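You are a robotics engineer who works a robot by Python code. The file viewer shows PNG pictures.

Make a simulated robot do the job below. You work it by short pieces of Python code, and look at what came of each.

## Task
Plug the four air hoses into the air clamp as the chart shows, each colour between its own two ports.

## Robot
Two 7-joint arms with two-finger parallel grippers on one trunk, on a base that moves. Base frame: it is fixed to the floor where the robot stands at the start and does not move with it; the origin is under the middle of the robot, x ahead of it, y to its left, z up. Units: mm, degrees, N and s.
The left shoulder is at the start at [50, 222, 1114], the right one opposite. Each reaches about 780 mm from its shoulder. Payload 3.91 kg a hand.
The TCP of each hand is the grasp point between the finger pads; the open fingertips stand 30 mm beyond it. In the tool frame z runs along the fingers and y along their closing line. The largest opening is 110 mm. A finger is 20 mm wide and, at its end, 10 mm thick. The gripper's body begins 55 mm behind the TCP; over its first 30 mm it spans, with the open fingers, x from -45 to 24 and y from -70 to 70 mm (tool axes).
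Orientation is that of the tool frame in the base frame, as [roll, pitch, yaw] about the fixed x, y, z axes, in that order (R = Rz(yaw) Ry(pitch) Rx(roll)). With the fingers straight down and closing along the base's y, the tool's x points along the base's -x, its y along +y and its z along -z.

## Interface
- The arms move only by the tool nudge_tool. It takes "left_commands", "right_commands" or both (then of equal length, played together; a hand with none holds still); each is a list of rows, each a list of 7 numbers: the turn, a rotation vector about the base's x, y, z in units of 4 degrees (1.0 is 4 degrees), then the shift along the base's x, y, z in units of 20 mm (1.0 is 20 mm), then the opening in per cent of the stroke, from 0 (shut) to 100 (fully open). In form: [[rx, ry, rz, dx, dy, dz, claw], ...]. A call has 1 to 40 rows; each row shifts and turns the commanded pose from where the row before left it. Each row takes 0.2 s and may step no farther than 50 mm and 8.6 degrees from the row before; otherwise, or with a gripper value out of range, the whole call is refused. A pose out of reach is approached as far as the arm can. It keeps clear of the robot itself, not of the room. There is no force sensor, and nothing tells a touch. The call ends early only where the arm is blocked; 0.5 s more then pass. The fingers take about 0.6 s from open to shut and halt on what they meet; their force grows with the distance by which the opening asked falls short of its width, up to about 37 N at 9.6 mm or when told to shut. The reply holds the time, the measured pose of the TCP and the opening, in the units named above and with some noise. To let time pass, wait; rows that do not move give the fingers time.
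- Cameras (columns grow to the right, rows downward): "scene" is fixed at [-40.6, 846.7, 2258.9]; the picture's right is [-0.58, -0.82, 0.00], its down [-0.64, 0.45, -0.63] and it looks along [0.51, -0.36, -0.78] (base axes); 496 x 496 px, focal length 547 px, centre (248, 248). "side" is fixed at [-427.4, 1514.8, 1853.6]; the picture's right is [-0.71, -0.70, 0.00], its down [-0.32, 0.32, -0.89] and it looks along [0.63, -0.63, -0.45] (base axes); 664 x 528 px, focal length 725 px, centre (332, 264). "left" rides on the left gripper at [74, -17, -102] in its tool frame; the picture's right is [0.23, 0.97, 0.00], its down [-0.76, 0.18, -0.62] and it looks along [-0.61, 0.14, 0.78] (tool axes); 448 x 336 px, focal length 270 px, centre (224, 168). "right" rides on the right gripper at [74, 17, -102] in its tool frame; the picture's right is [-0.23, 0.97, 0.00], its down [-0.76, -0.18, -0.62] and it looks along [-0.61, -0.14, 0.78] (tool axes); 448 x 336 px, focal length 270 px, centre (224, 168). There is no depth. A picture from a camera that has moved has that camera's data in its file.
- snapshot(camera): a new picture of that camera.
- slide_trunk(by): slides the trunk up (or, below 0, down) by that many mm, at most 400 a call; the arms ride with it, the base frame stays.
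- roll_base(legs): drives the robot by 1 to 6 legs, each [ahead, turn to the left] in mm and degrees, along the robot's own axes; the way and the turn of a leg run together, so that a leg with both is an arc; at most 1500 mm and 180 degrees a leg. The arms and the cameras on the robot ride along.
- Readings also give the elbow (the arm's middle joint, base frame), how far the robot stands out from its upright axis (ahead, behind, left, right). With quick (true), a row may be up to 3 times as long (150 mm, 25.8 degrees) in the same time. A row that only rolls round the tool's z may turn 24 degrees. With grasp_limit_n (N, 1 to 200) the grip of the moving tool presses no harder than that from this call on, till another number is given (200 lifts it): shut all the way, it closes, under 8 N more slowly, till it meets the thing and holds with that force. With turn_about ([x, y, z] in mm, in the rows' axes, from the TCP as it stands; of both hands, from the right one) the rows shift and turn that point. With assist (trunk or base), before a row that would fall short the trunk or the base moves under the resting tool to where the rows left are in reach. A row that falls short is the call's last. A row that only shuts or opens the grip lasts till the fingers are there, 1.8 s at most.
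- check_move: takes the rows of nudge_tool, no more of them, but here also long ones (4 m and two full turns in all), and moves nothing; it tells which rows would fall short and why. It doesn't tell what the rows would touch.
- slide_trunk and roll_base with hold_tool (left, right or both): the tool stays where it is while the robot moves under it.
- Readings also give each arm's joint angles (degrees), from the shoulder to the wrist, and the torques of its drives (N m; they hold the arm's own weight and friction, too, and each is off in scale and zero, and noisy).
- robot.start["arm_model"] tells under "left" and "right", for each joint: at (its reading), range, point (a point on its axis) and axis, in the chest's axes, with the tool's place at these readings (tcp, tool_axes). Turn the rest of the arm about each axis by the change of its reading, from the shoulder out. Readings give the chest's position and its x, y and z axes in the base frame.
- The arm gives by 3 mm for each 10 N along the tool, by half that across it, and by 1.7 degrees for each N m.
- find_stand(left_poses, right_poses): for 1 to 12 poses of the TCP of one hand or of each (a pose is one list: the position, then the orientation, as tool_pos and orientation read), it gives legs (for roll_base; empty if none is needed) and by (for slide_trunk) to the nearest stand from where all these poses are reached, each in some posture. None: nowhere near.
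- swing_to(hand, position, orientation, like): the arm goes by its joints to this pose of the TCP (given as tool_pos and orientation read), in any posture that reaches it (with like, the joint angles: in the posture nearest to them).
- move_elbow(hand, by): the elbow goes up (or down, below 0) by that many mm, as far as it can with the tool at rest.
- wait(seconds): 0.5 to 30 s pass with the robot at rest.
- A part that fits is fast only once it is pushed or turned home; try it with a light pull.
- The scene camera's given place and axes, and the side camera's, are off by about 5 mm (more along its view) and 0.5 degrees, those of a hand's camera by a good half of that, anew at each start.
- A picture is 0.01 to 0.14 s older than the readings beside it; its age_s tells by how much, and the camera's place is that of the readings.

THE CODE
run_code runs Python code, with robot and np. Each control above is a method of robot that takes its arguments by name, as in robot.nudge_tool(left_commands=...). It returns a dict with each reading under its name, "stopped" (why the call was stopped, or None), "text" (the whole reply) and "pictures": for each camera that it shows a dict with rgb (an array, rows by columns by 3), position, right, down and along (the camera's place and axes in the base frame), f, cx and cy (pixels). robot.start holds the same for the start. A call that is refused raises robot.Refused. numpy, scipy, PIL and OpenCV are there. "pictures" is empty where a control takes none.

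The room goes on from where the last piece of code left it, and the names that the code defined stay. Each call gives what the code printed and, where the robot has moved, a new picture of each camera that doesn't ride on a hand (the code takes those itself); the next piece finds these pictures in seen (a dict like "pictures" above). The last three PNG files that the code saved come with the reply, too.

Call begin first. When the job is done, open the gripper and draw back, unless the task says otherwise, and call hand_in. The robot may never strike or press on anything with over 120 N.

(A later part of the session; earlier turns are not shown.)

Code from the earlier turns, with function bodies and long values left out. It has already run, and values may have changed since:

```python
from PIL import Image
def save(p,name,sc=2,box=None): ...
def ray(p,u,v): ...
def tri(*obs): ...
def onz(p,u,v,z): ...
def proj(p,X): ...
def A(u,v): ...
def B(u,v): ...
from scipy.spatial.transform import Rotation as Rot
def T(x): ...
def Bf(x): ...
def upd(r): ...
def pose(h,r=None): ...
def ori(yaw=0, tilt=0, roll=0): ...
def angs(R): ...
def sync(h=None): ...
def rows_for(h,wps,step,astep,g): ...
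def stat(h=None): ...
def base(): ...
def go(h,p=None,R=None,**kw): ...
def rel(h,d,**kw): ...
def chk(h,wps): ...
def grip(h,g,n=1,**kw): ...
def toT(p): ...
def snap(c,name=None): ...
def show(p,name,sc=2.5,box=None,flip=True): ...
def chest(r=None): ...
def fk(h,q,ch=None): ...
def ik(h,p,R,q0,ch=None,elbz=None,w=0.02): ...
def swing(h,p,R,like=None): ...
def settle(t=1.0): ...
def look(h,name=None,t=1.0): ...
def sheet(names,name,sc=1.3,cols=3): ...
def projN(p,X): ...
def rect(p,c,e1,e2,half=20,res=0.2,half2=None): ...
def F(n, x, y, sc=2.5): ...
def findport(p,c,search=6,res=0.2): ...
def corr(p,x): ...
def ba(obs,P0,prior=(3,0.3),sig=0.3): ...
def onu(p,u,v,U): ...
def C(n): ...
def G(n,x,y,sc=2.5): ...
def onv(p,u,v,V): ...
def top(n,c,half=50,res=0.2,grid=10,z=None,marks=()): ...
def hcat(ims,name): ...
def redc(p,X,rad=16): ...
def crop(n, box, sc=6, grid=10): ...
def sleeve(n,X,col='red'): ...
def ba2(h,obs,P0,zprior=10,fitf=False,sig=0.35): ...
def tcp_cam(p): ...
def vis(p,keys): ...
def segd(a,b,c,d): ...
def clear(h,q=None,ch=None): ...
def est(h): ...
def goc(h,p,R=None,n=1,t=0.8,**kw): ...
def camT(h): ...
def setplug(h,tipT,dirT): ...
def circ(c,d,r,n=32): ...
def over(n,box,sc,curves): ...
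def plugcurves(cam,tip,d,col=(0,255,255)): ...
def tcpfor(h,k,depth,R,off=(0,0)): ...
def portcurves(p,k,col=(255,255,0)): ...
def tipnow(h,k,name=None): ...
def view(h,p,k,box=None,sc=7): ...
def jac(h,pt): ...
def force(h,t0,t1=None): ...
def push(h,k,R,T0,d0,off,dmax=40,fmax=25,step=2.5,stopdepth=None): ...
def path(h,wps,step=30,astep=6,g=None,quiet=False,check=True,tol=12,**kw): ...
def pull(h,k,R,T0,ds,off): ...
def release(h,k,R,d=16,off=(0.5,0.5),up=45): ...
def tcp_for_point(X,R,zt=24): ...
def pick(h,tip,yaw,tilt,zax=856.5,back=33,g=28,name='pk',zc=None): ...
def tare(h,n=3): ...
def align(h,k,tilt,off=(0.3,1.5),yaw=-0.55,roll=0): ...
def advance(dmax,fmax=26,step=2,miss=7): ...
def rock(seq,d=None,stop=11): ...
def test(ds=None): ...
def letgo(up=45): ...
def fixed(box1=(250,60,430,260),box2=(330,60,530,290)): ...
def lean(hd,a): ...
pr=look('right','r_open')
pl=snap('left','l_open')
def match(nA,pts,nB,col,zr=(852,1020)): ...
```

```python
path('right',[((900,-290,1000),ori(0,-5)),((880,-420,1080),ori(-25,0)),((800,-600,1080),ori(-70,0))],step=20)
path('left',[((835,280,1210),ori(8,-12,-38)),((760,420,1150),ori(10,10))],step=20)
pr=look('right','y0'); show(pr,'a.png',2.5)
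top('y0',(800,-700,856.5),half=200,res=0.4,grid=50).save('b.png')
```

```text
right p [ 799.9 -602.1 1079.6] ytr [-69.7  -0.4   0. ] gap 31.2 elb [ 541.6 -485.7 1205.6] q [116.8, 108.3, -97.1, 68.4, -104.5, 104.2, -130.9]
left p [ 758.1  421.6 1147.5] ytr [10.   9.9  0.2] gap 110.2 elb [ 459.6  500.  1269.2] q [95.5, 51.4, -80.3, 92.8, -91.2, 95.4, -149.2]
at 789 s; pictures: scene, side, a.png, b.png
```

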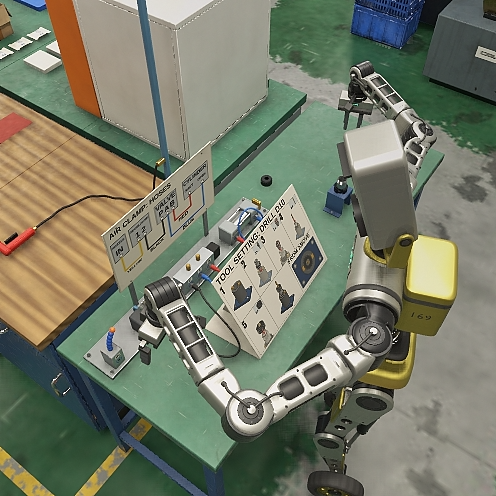

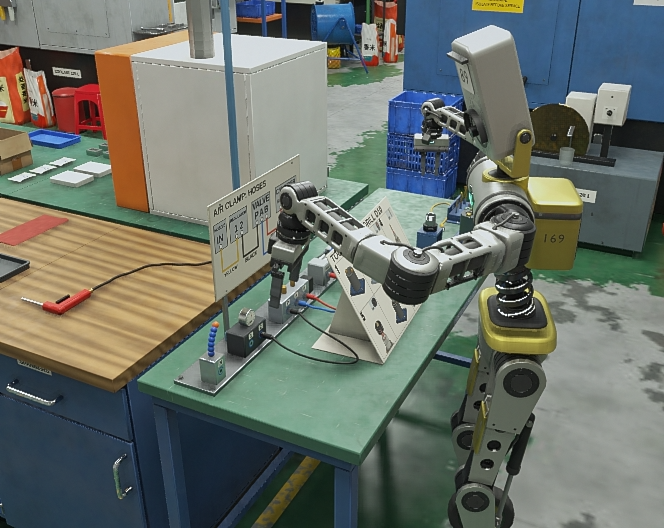

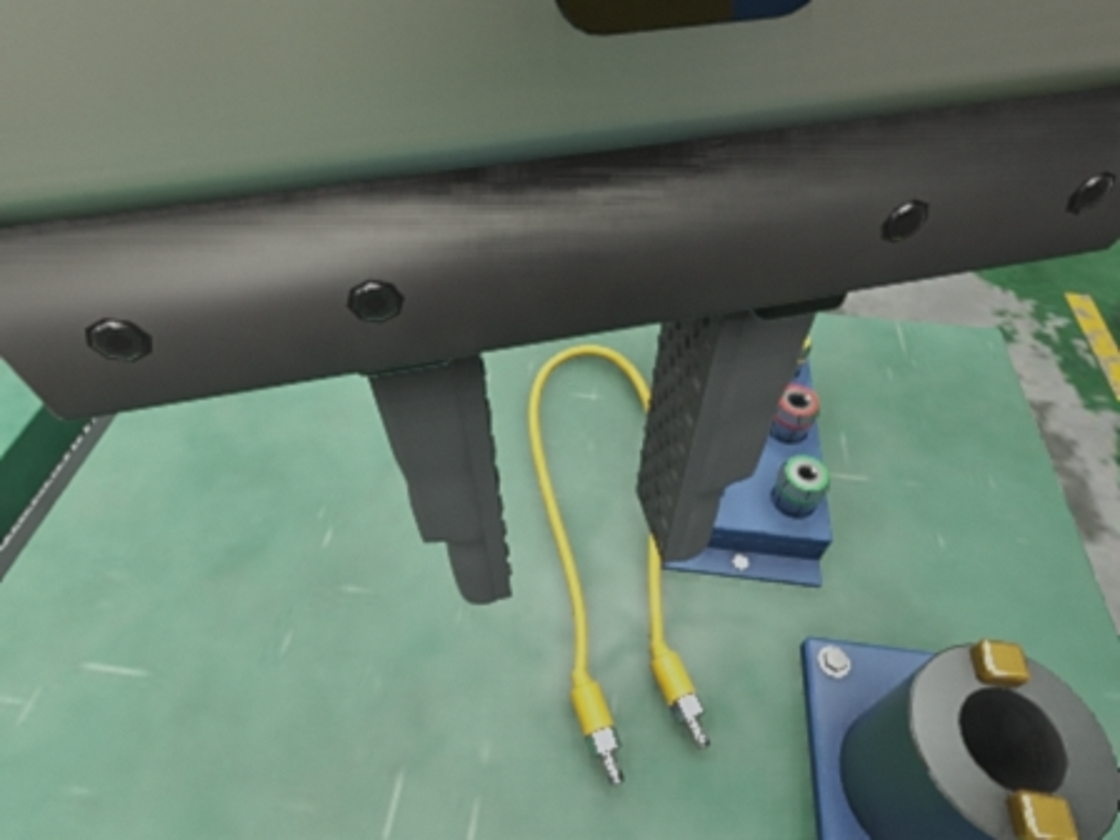

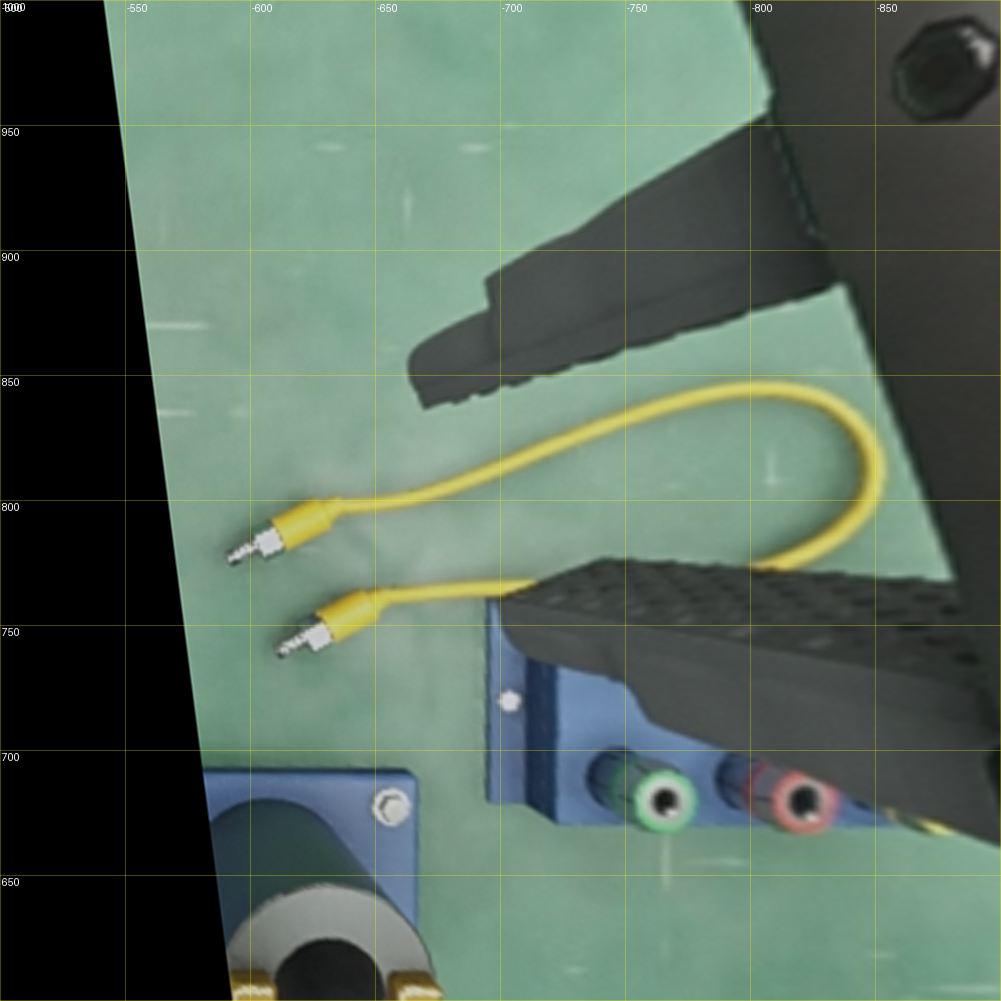

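```python
goc('right',(789,-619,935),ori(-64,0),step=20)
pr=look('right','y1'); show(pr,'a.png',2.5)
top('y1',(775,-620,856.5),half=60,res=0.15,grid=10).save('b.png'); base()
```

```text
right p [ 789.6 -620.   935.5] ytr [-64.    0.2  -0.1] gap 31.2 elb [ 543.1 -485.7 1183.2] q [119.1, 109.3, -125.6, 61.0, -94.6, 78.6, -140.5]
base [376.5   2.4] 20.4 chest [ 380.2   -1.6 1233.5] [-476.0, 6.0] [539.0, 293.0, 508.0, 770.0] t 793.5
at 794 s; pictures: scene, side, a.png, b.png
```

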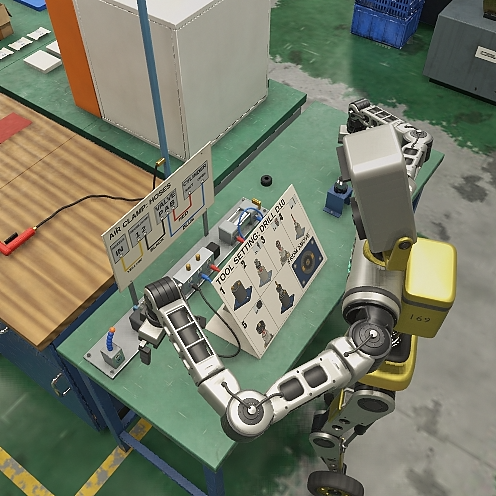

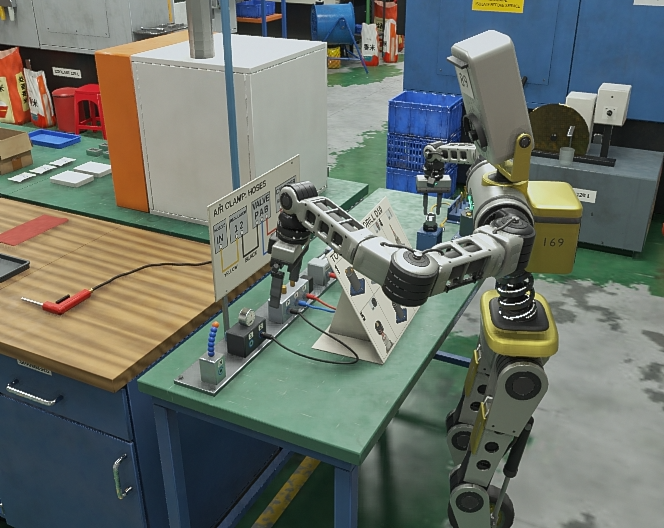

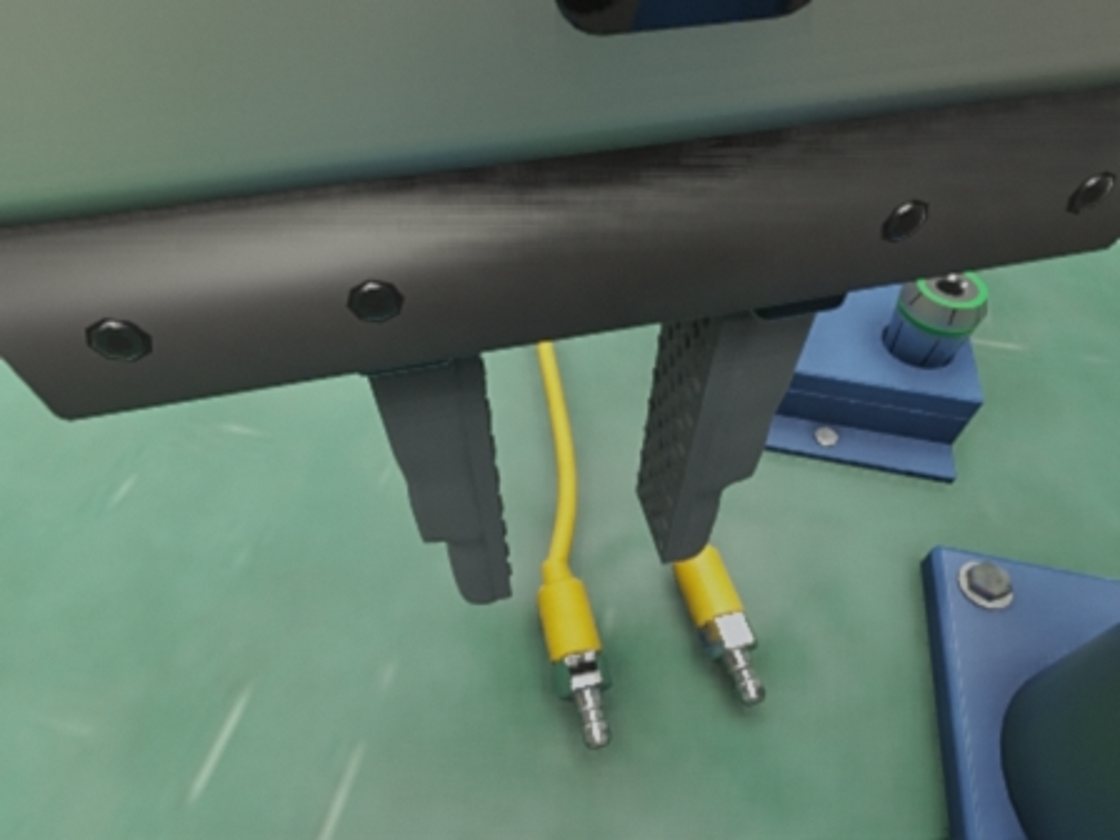

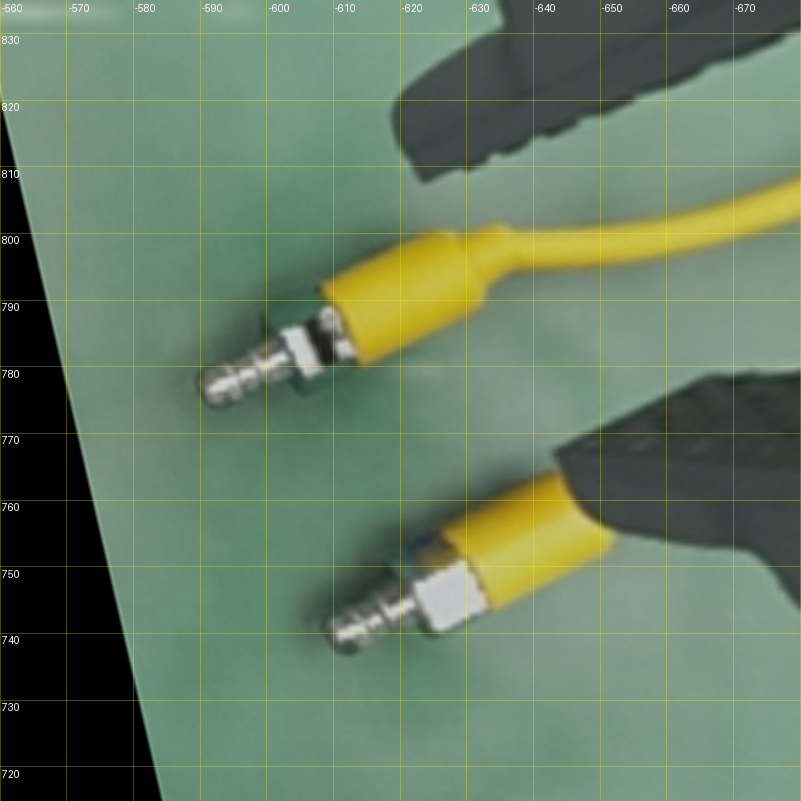

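```python
pick('right',(776.2,-590.3),-64,0,back=-31.5,name='ypk'); stat('right')
show(C('ypk'),'b.png',2.5)
```

```text
right p [ 790.6 -617.6  895. ] ytr [-64.    0.2  -0.1] gap 31.2 elb [ 552.6 -480.1 1175.9] q [125.6, 107.7, -139.9, 56.8, -90.4, 71.4, -141.8]
(360, 301, 414)
right p [ 789.9 -619.   881.5] ytr [-64.1   0.2  -0.1] gap 31.2 elb [ 557.1 -481.7 1175.7] q [127.8, 106.9, -145.2, 55.4, -88.3, 68.9, -142.3]
(357, 300, 414)
gap 13.3
(array([30.4,  0. , 25.3]), array([-1.,  0.,  0.]))
right p [ 790.9 -617.6  912.1] ytr [-64.1   0.1  -0.1] gap 13.3 elb [ 546.8 -483.5 1180.1] q [123.1, 108.3, -133.7, 58.7, -92.6, 74.7, -141.0]
at 803 s; pictures: scene, side, a.png, b.png
```

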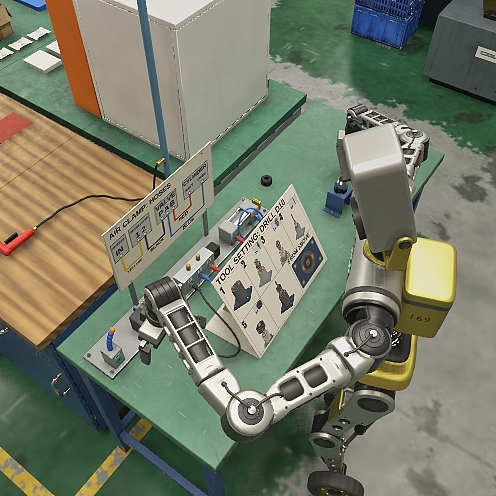

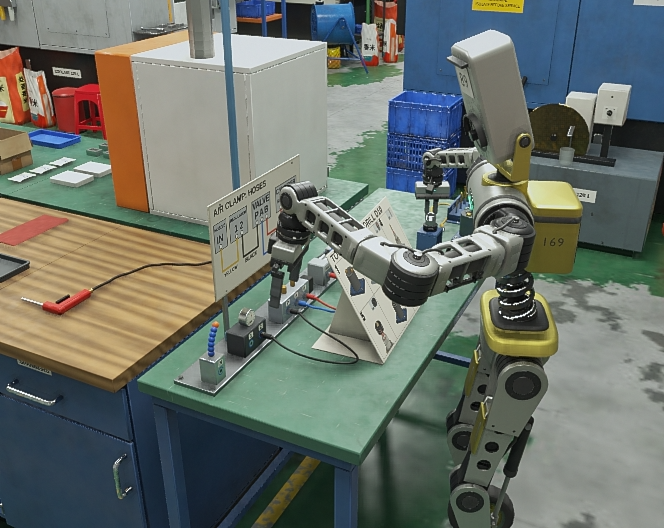

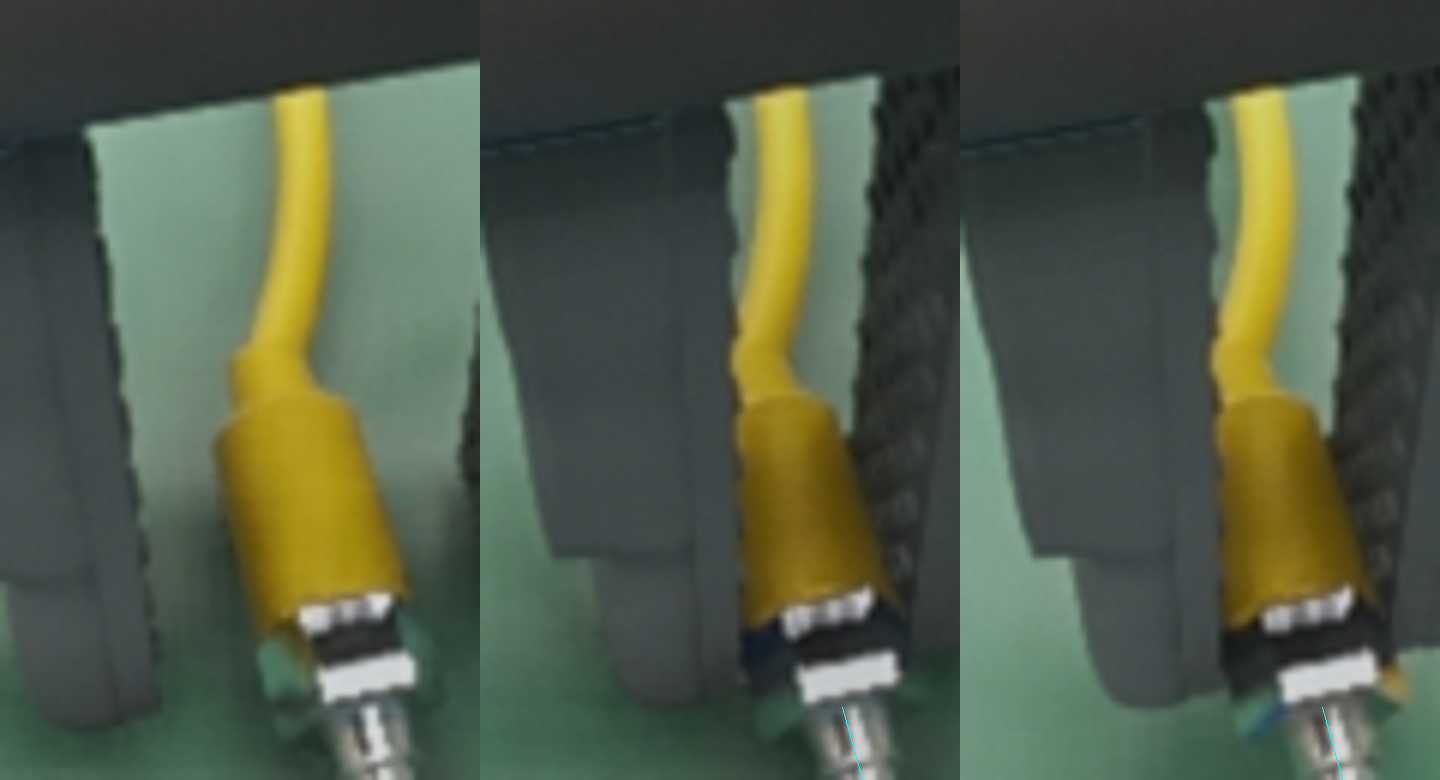

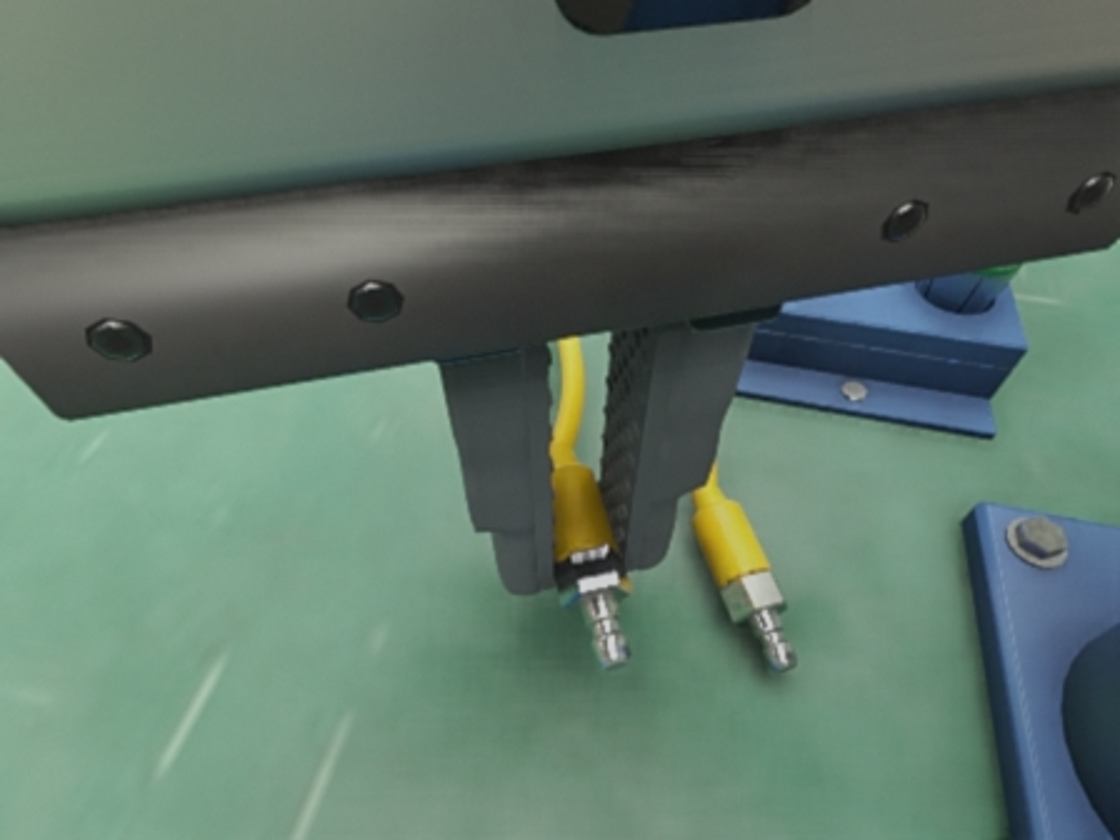

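```python
path('right',[((860,-570,925),ori(-75,0)),((900,-500,960),ori(-90,0)),((900,-510,1020),ori(-90,0))],step=12)
pr=look('right','y2'); show(pr,'a.png',2.5)
```

```text
right p [ 900.8 -508.7 1020.2] ytr [-90.    0.1   0.1] gap 13.3 elb [ 613.5 -468.6 1223.9] q [127.0, 93.1, -129.4, 68.2, -91.0, 87.0, -93.8]
at 808 s; pictures: scene, side, a.png
```

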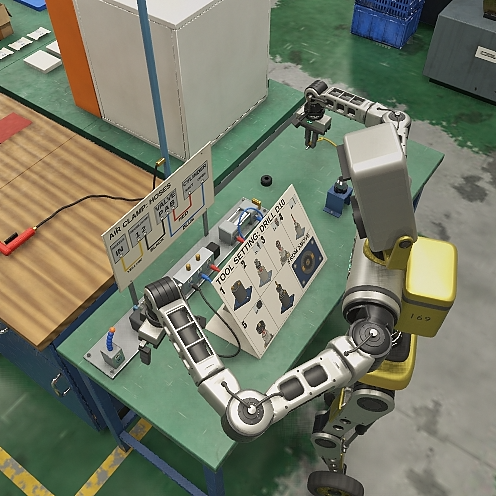

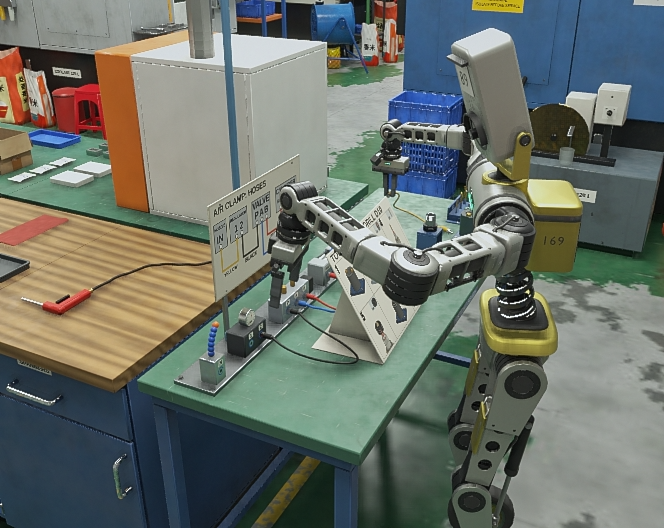

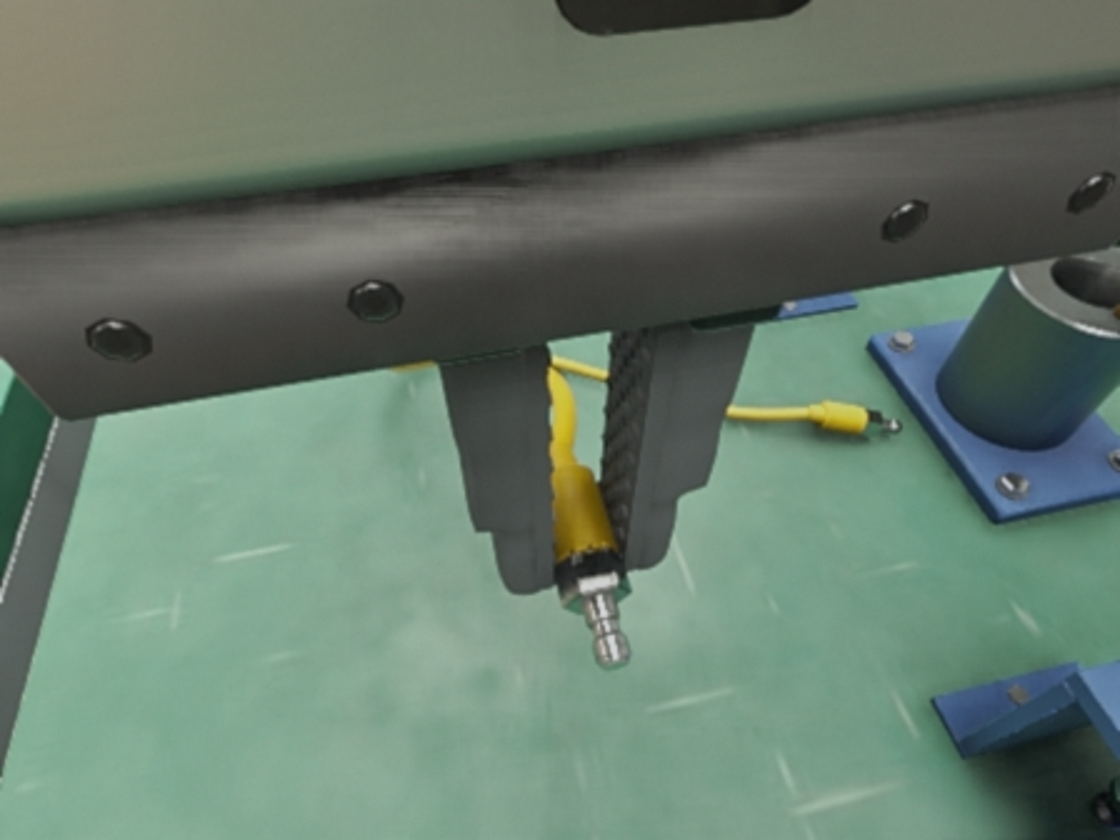

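```python
path('right',[((900,-540,1130),ori(-110,-10)),((890,-560,1260),ori(-140,-30)),((880,-550,1390),ori(-170,-55))],step=12,astep=4)
pr=look('right','y3'); show(pr,'a.png',2)
s=snap('side'); crop(s,(300,40,520,290),4,0).save('b.png')
```

```text
right p [ 879.4 -546.1 1391.9] ytr [-169.8  -55.    -0.2] gap 13.3 elb [ 613.9 -468.9 1252.8] q [155.1, 89.9, -80.8, 65.4, -106.0, 104.1, -21.9]
at 817 s; pictures: scene, side, a.png, b.png
```

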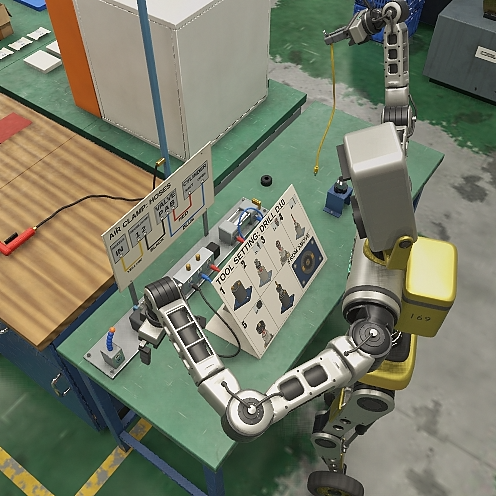

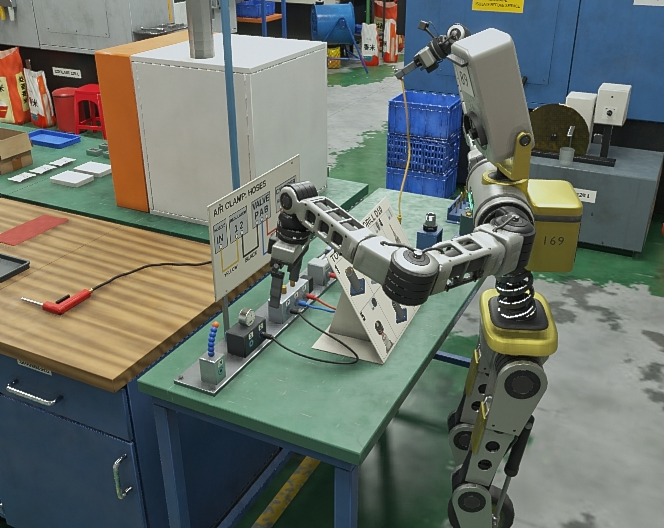

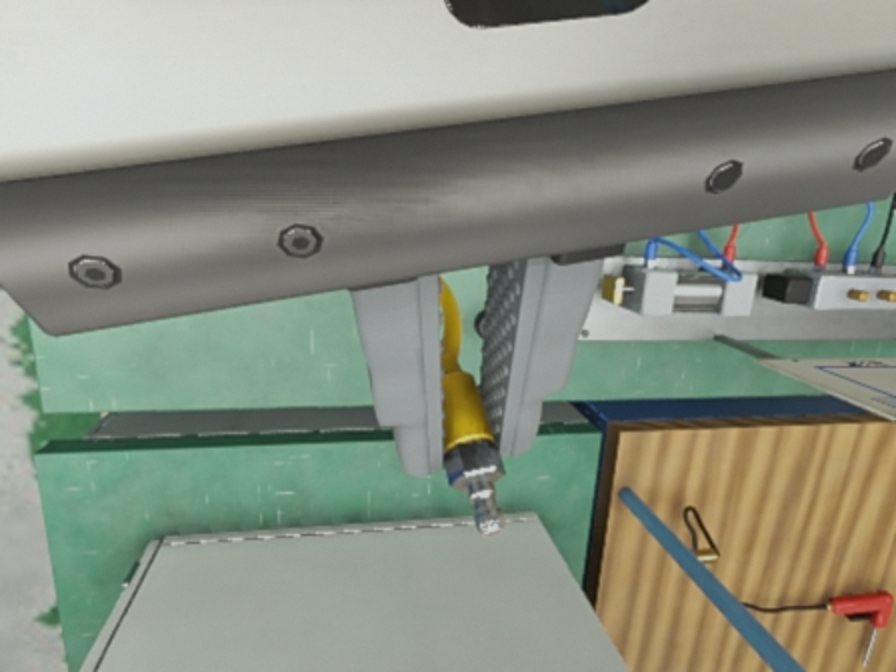

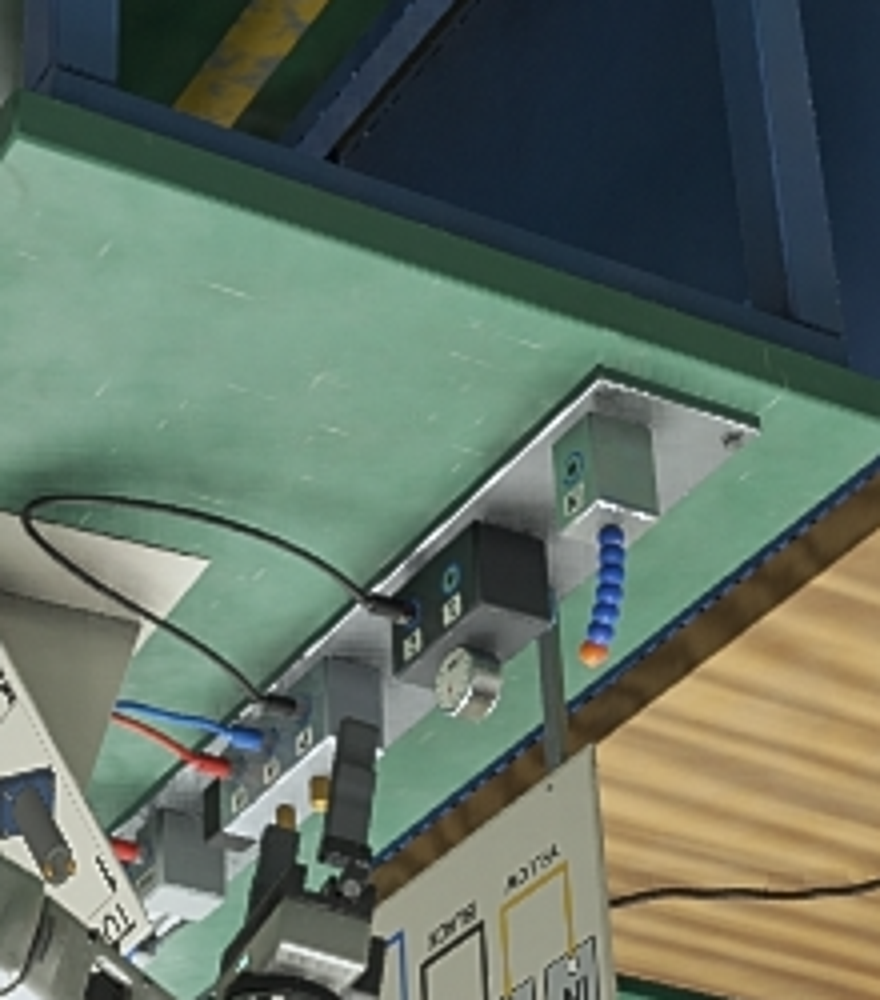

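```python
path('right',[((860,-520,1540),ori(-170,-75))],step=15,astep=4)
path('left',[((660,420,1150),ori(20,10))],step=20)
r=upd(robot.roll_base(legs=[[-250,0]])); print(r['stopped']); settle(1); sync(); base(); stat()
```

```text
right p [ 860.3 -517.2 1541.1] ytr [-169.8  -75.     0.1] gap 13.3 elb [ 630.8 -444.6 1323.6] q [155.9, 75.0, -64.4, 57.1, -110.8, 99.5, -18.9]
left p [ 660.   420.  1148.7] ytr [19.7 10.3  0.2] gap 110.2 elb [ 375.1  521.8 1253.4] q [96.6, 68.1, -77.5, 114.8, -87.4, 99.0, -133.9]
None
base [144.9 -87.8] 20.7 chest [ 146.4  -88.2 1235.8] [-477.0, 5.0] [444.0, 293.0, 556.0, 698.0] t 826.8
left p [ 427.   333.6 1149. ] ytr [19.7 10.1  0.2] gap 110.2 elb [ 142.9  432.5 1254.3] q [96.7, 68.0, -77.5, 114.6, -87.3, 99.1, -134.0]
right p [ 627.2 -603.5 1540.7] ytr [-169.6  -75.     0. ] gap 13.3 elb [ 399.4 -536.9 1325. ] q [155.9, 75.1, -64.4, 57.2, -110.8, 99.5, -18.9]
at 827 s; pictures: scene, side
```

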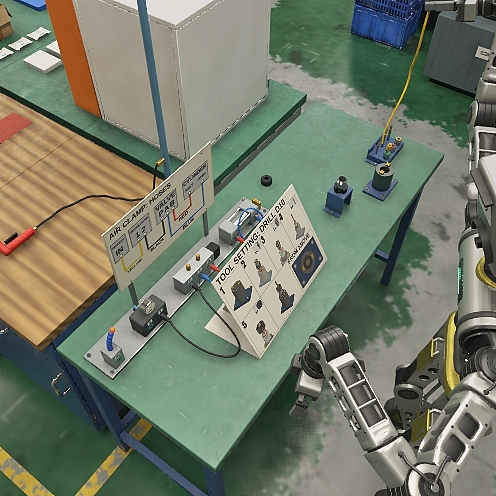

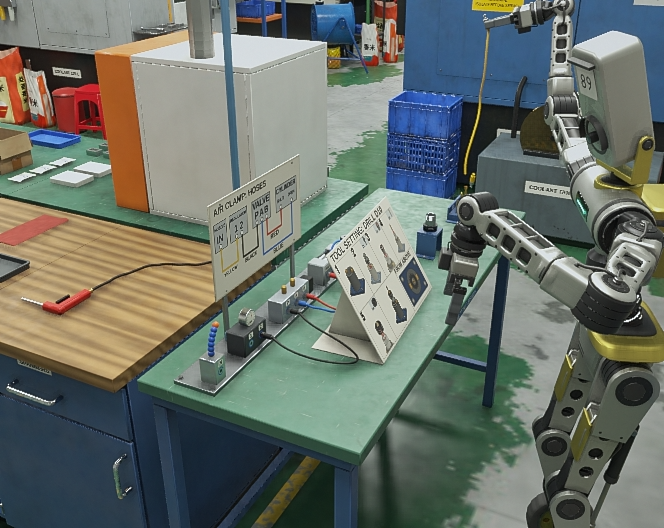

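```python
a,b=fixed((350,100,420,170),(430,150,500,220)) if False else (None,None)
sc=snap('scene');sd=snap('side')
print(tri((sc,381,140),(sd,464,192)))
hd=20.7
tg=np.array([145,-88,0])+Rot.from_euler('z',hd,degrees=True).apply([400,-190,1540]); print(tg)
path('right',[((600,-420,1540),ori(-165,-78)),(tg,ori(hd-180+10,-80))],step=15,astep=4)
settle(1.5)
```

```text
(array([ 723. , -708.8,  967.4]), [23.9, 23.9])
[ 586.3 -124.3 1540. ]
right p [ 586.5 -121.8 1539.7] ytr [-149.6  -80.1    0. ] gap 13.3 elb [ 469.4 -435.6 1390.1] q [138.5, 50.8, -70.7, 108.3, -104.3, 82.6, 52.0]
at 839 s; pictures: scene, side
```

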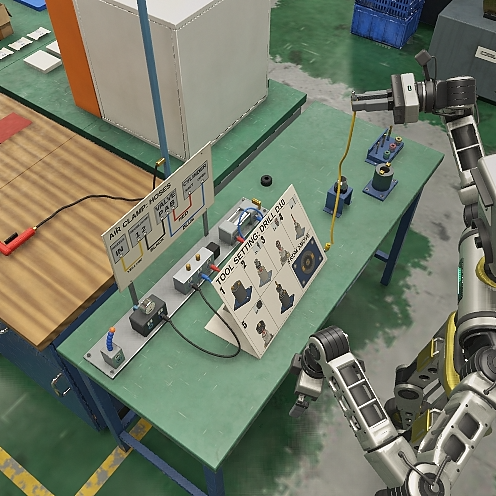

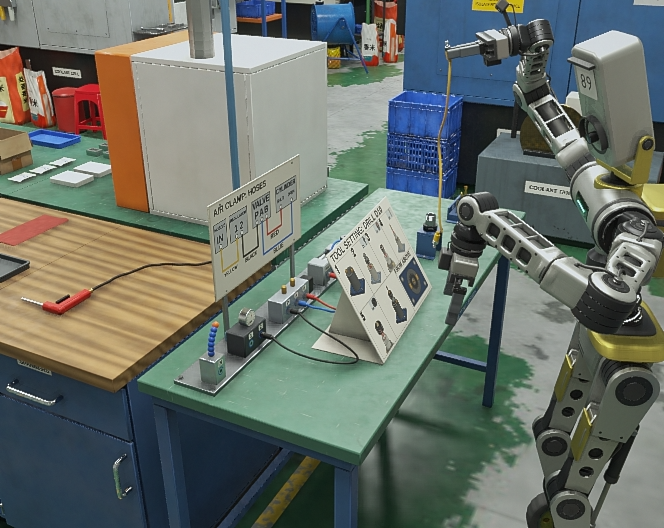

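```python
sc=snap('scene');sd=snap('side')
print(tri((sc,326,252),(sd,436,250)))
r=upd(robot.roll_base(legs=[[0,69.3],[520,0]])); print(r['stopped']); settle(1); sync(); base(); stat()
```

```text
(array([ 610.8, -106.5, 1026.6]), [13.2, 13.2])
None
base [145.8 418. ] 90.4 chest [ 143.3  418.1 1236. ] [-478.0, 5.0] [444.0, 293.0, 556.0, 510.0] t 855.9
left p [-159.3  824.5 1149.5] ytr [90.  10.1  0.2] gap 110.2 elb [-351.3  588.6 1256.1] q [96.5, 68.0, -77.4, 114.6, -87.4, 99.0, -134.0]
right p [ 325.9  820.4 1538.9] ytr [-79.4 -80.    0. ] gap 13.3 elb [ 581.8  603.2 1390.4] q [138.4, 50.9, -70.7, 108.5, -104.3, 82.6, 52.0]
at 856 s; pictures: scene, side
```

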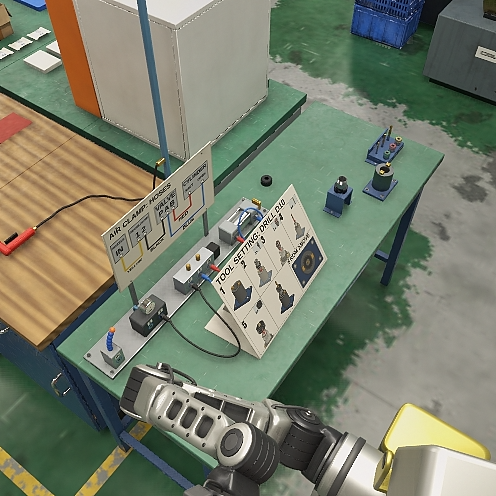

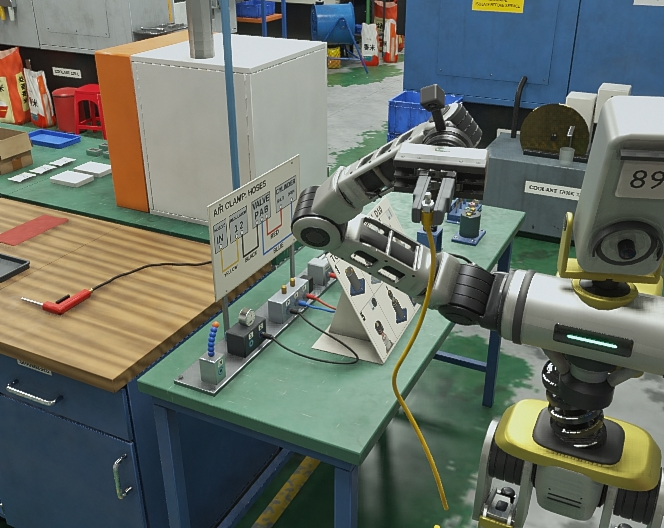

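```python
r=upd(robot.roll_base(legs=[[40,0],[0,-80]])); print(r['stopped']); settle(2); sync(); base(); stat()
```

```text
None
base [143.6 452.2] 12.9 chest [ 142.   457.3 1235.5] [-478.0, 5.0] [445.0, 293.0, 556.0, 510.0] t 864.8
left p [ 478.6  838.2 1150.2] ytr [12.2 10.1  0.1] gap 110.2 elb [ 212.7  972.5 1255.5] q [96.5, 68.0, -77.4, 114.5, -87.4, 99.0, -134.1]
right p [ 575.4  365.4 1540. ] ytr [-157.2  -80.1    0. ] gap 13.3 elb [ 415.9   65.1 1391.2] q [138.3, 51.0, -70.7, 108.5, -104.4, 82.6, 52.0]
at 865 s; pictures: scene, side
```

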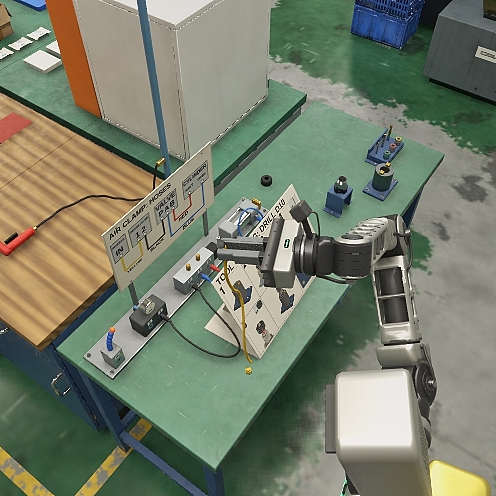

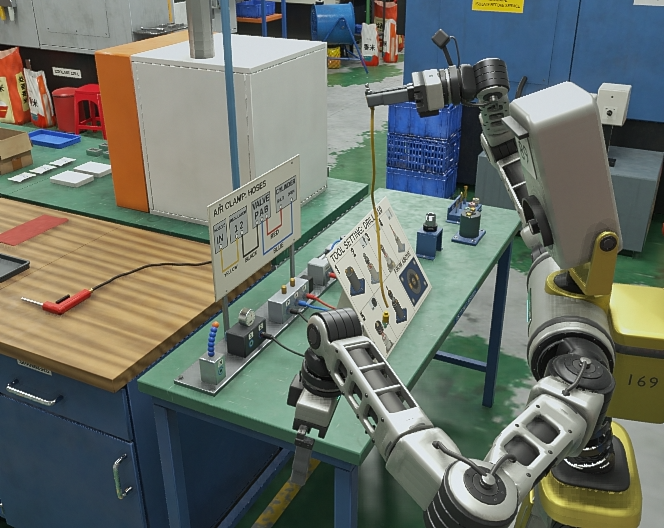

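```python
path('right',[((560,500,1540),ori(-157,-80))],step=12)
r=upd(robot.roll_base(legs=[[0,-13],[170,0]])); print(r['stopped']); settle(2); sync(); base(); stat()
print(C('y3').keys())
sd=snap('side'); print(sd['position'], snap('scene')['position'])
```

```text
right p [ 560.1  499.4 1538.9] ytr [-157.2  -80.     0.1] gap 13.3 elb [ 436.   174.  1447.2] q [139.8, 27.8, -75.2, 100.2, -112.2, 85.2, 66.1]
STOPPED: stopped in leg 2: the robot was blocked (the scanner: something stands in the base's way); the commanded pose is now the measured one
stopped in leg 2: the robot was blocked (the scanner: something stands in the base's way); the commanded pose is now the measured one
base [268.7 457.9] -0.2 chest [ 267.3  457.  1235.7] [-477.0, 5.0] [449.0, 293.0, 557.0, 408.0] t 879.0
left p [ 678.2  753.9 1149.4] ytr [-0.8 10.1  0.3] gap 110.2 elb [ 446.9  946.1 1253.2] q [96.5, 68.0, -77.3, 114.5, -87.4, 99.1, -134.1]
right p [ 682.   402.9 1537.8] ytr [-170.2  -80.1    0. ] gap 13.3 elb [ 489.7  111.4 1446.6] q [139.8, 27.9, -75.2, 100.3, -112.3, 85.1, 66.1]
dict_keys(['position', 'right', 'down', 'along', 'f', 'cx', 'cy', 'age_s', 'rgb', 'cam', 'tool'])
[  80.8 1571.9 1853.6] [ 233.   815.  2258.9]
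at 879 s; pictures: scene, side
```

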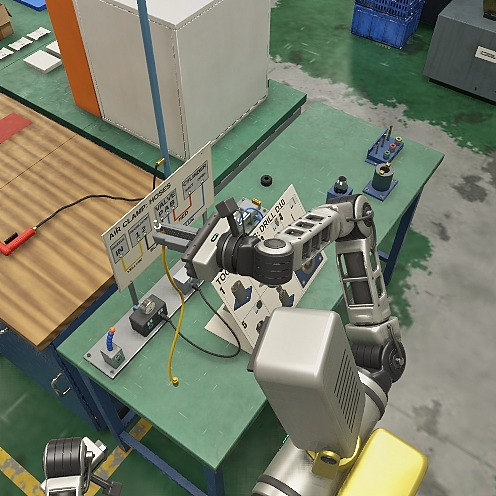

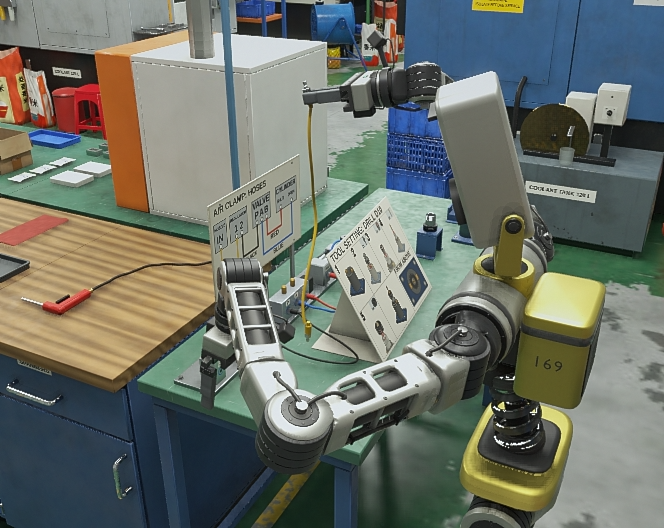

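```python
path('left',[((640,680,1020),ori(-25,15,-15))],step=20)
path('right',[((790,440,1500),ori(-175,-78)),((800,445,1410),ori(-178,-75))],step=10)
settle(3)
pl=snap('left','w1'); show(pl,'a.png',2.5)
```

```text
left p [ 640.7  675.9 1021. ] ytr [-24.8  14.8 -15. ] gap 110.2 elb [ 426.5  957.8 1211.1] q [75.9, 72.3, -82.4, 124.7, -90.5, 67.5, -151.7]
right p [ 799.7  446.  1409.6] ytr [-177.8  -74.6   -0.1] gap 13.3 elb [ 554.8  164.9 1404. ] q [125.1, 17.4, -88.1, 94.2, -127.9, 80.8, 77.8]
at 892 s; pictures: scene, side, a.png
```

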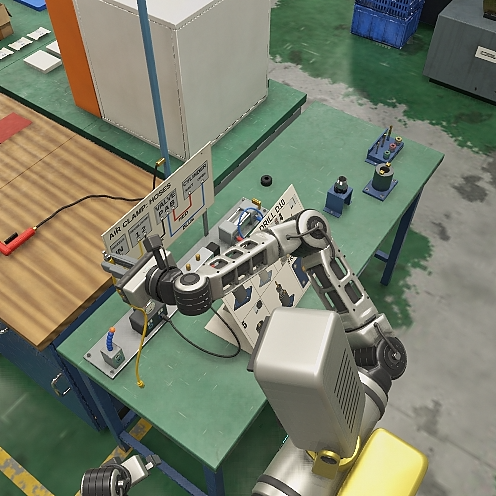

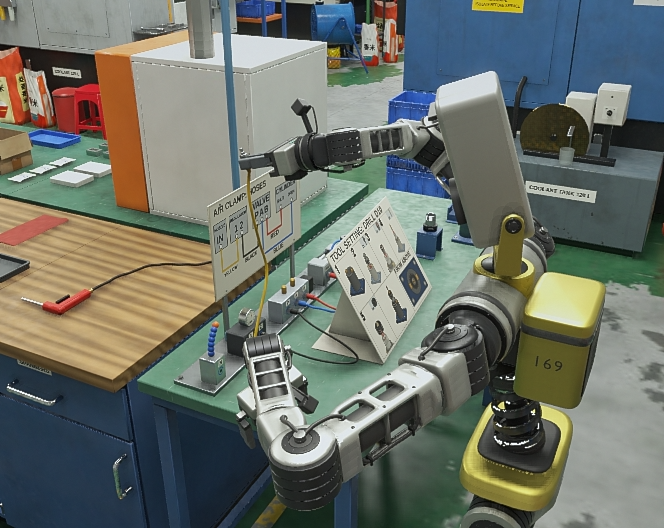

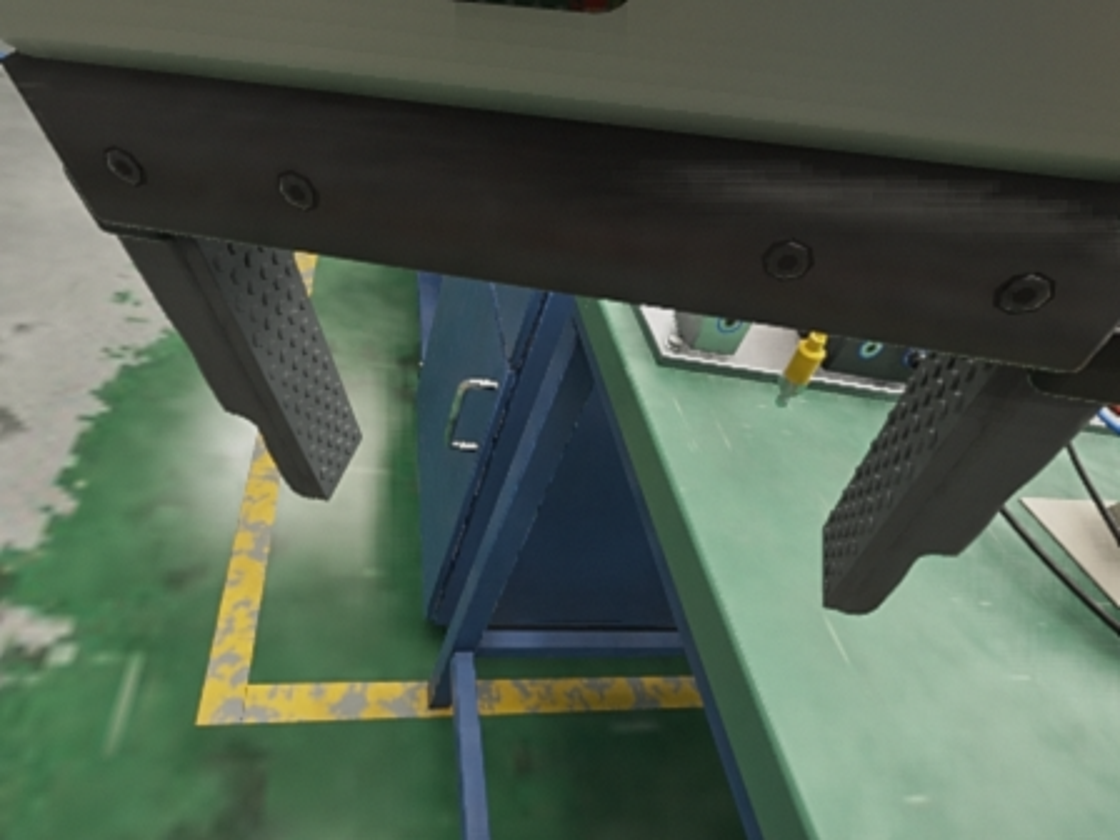

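```python
sc=snap('scene'); print(tri(G('w1',782,403),(sc,143,388)))
path('left',[((660,660,1060),ori(-25,22,-35))],step=20)
pl=look('left','w2'); show(pl,'a.png',2.5)
sc=snap('scene'); Image.fromarray(sc['rgb']).crop((80,280,260,460)).resize((900,900),Image.LANCZOS).save('b.png')
```

```text
(array([809.7, 479.7, 912.5]), [5.4, 5.4])
left p [ 661.8  658.1 1058.4] ytr [-25.   22.  -35.1] gap 110.2 elb [ 414.5  961.7 1209.8] q [72.7, 74.6, -76.9, 117.3, -67.8, 57.9, -163.8]
at 894 s; pictures: scene, side, a.png, b.png
```

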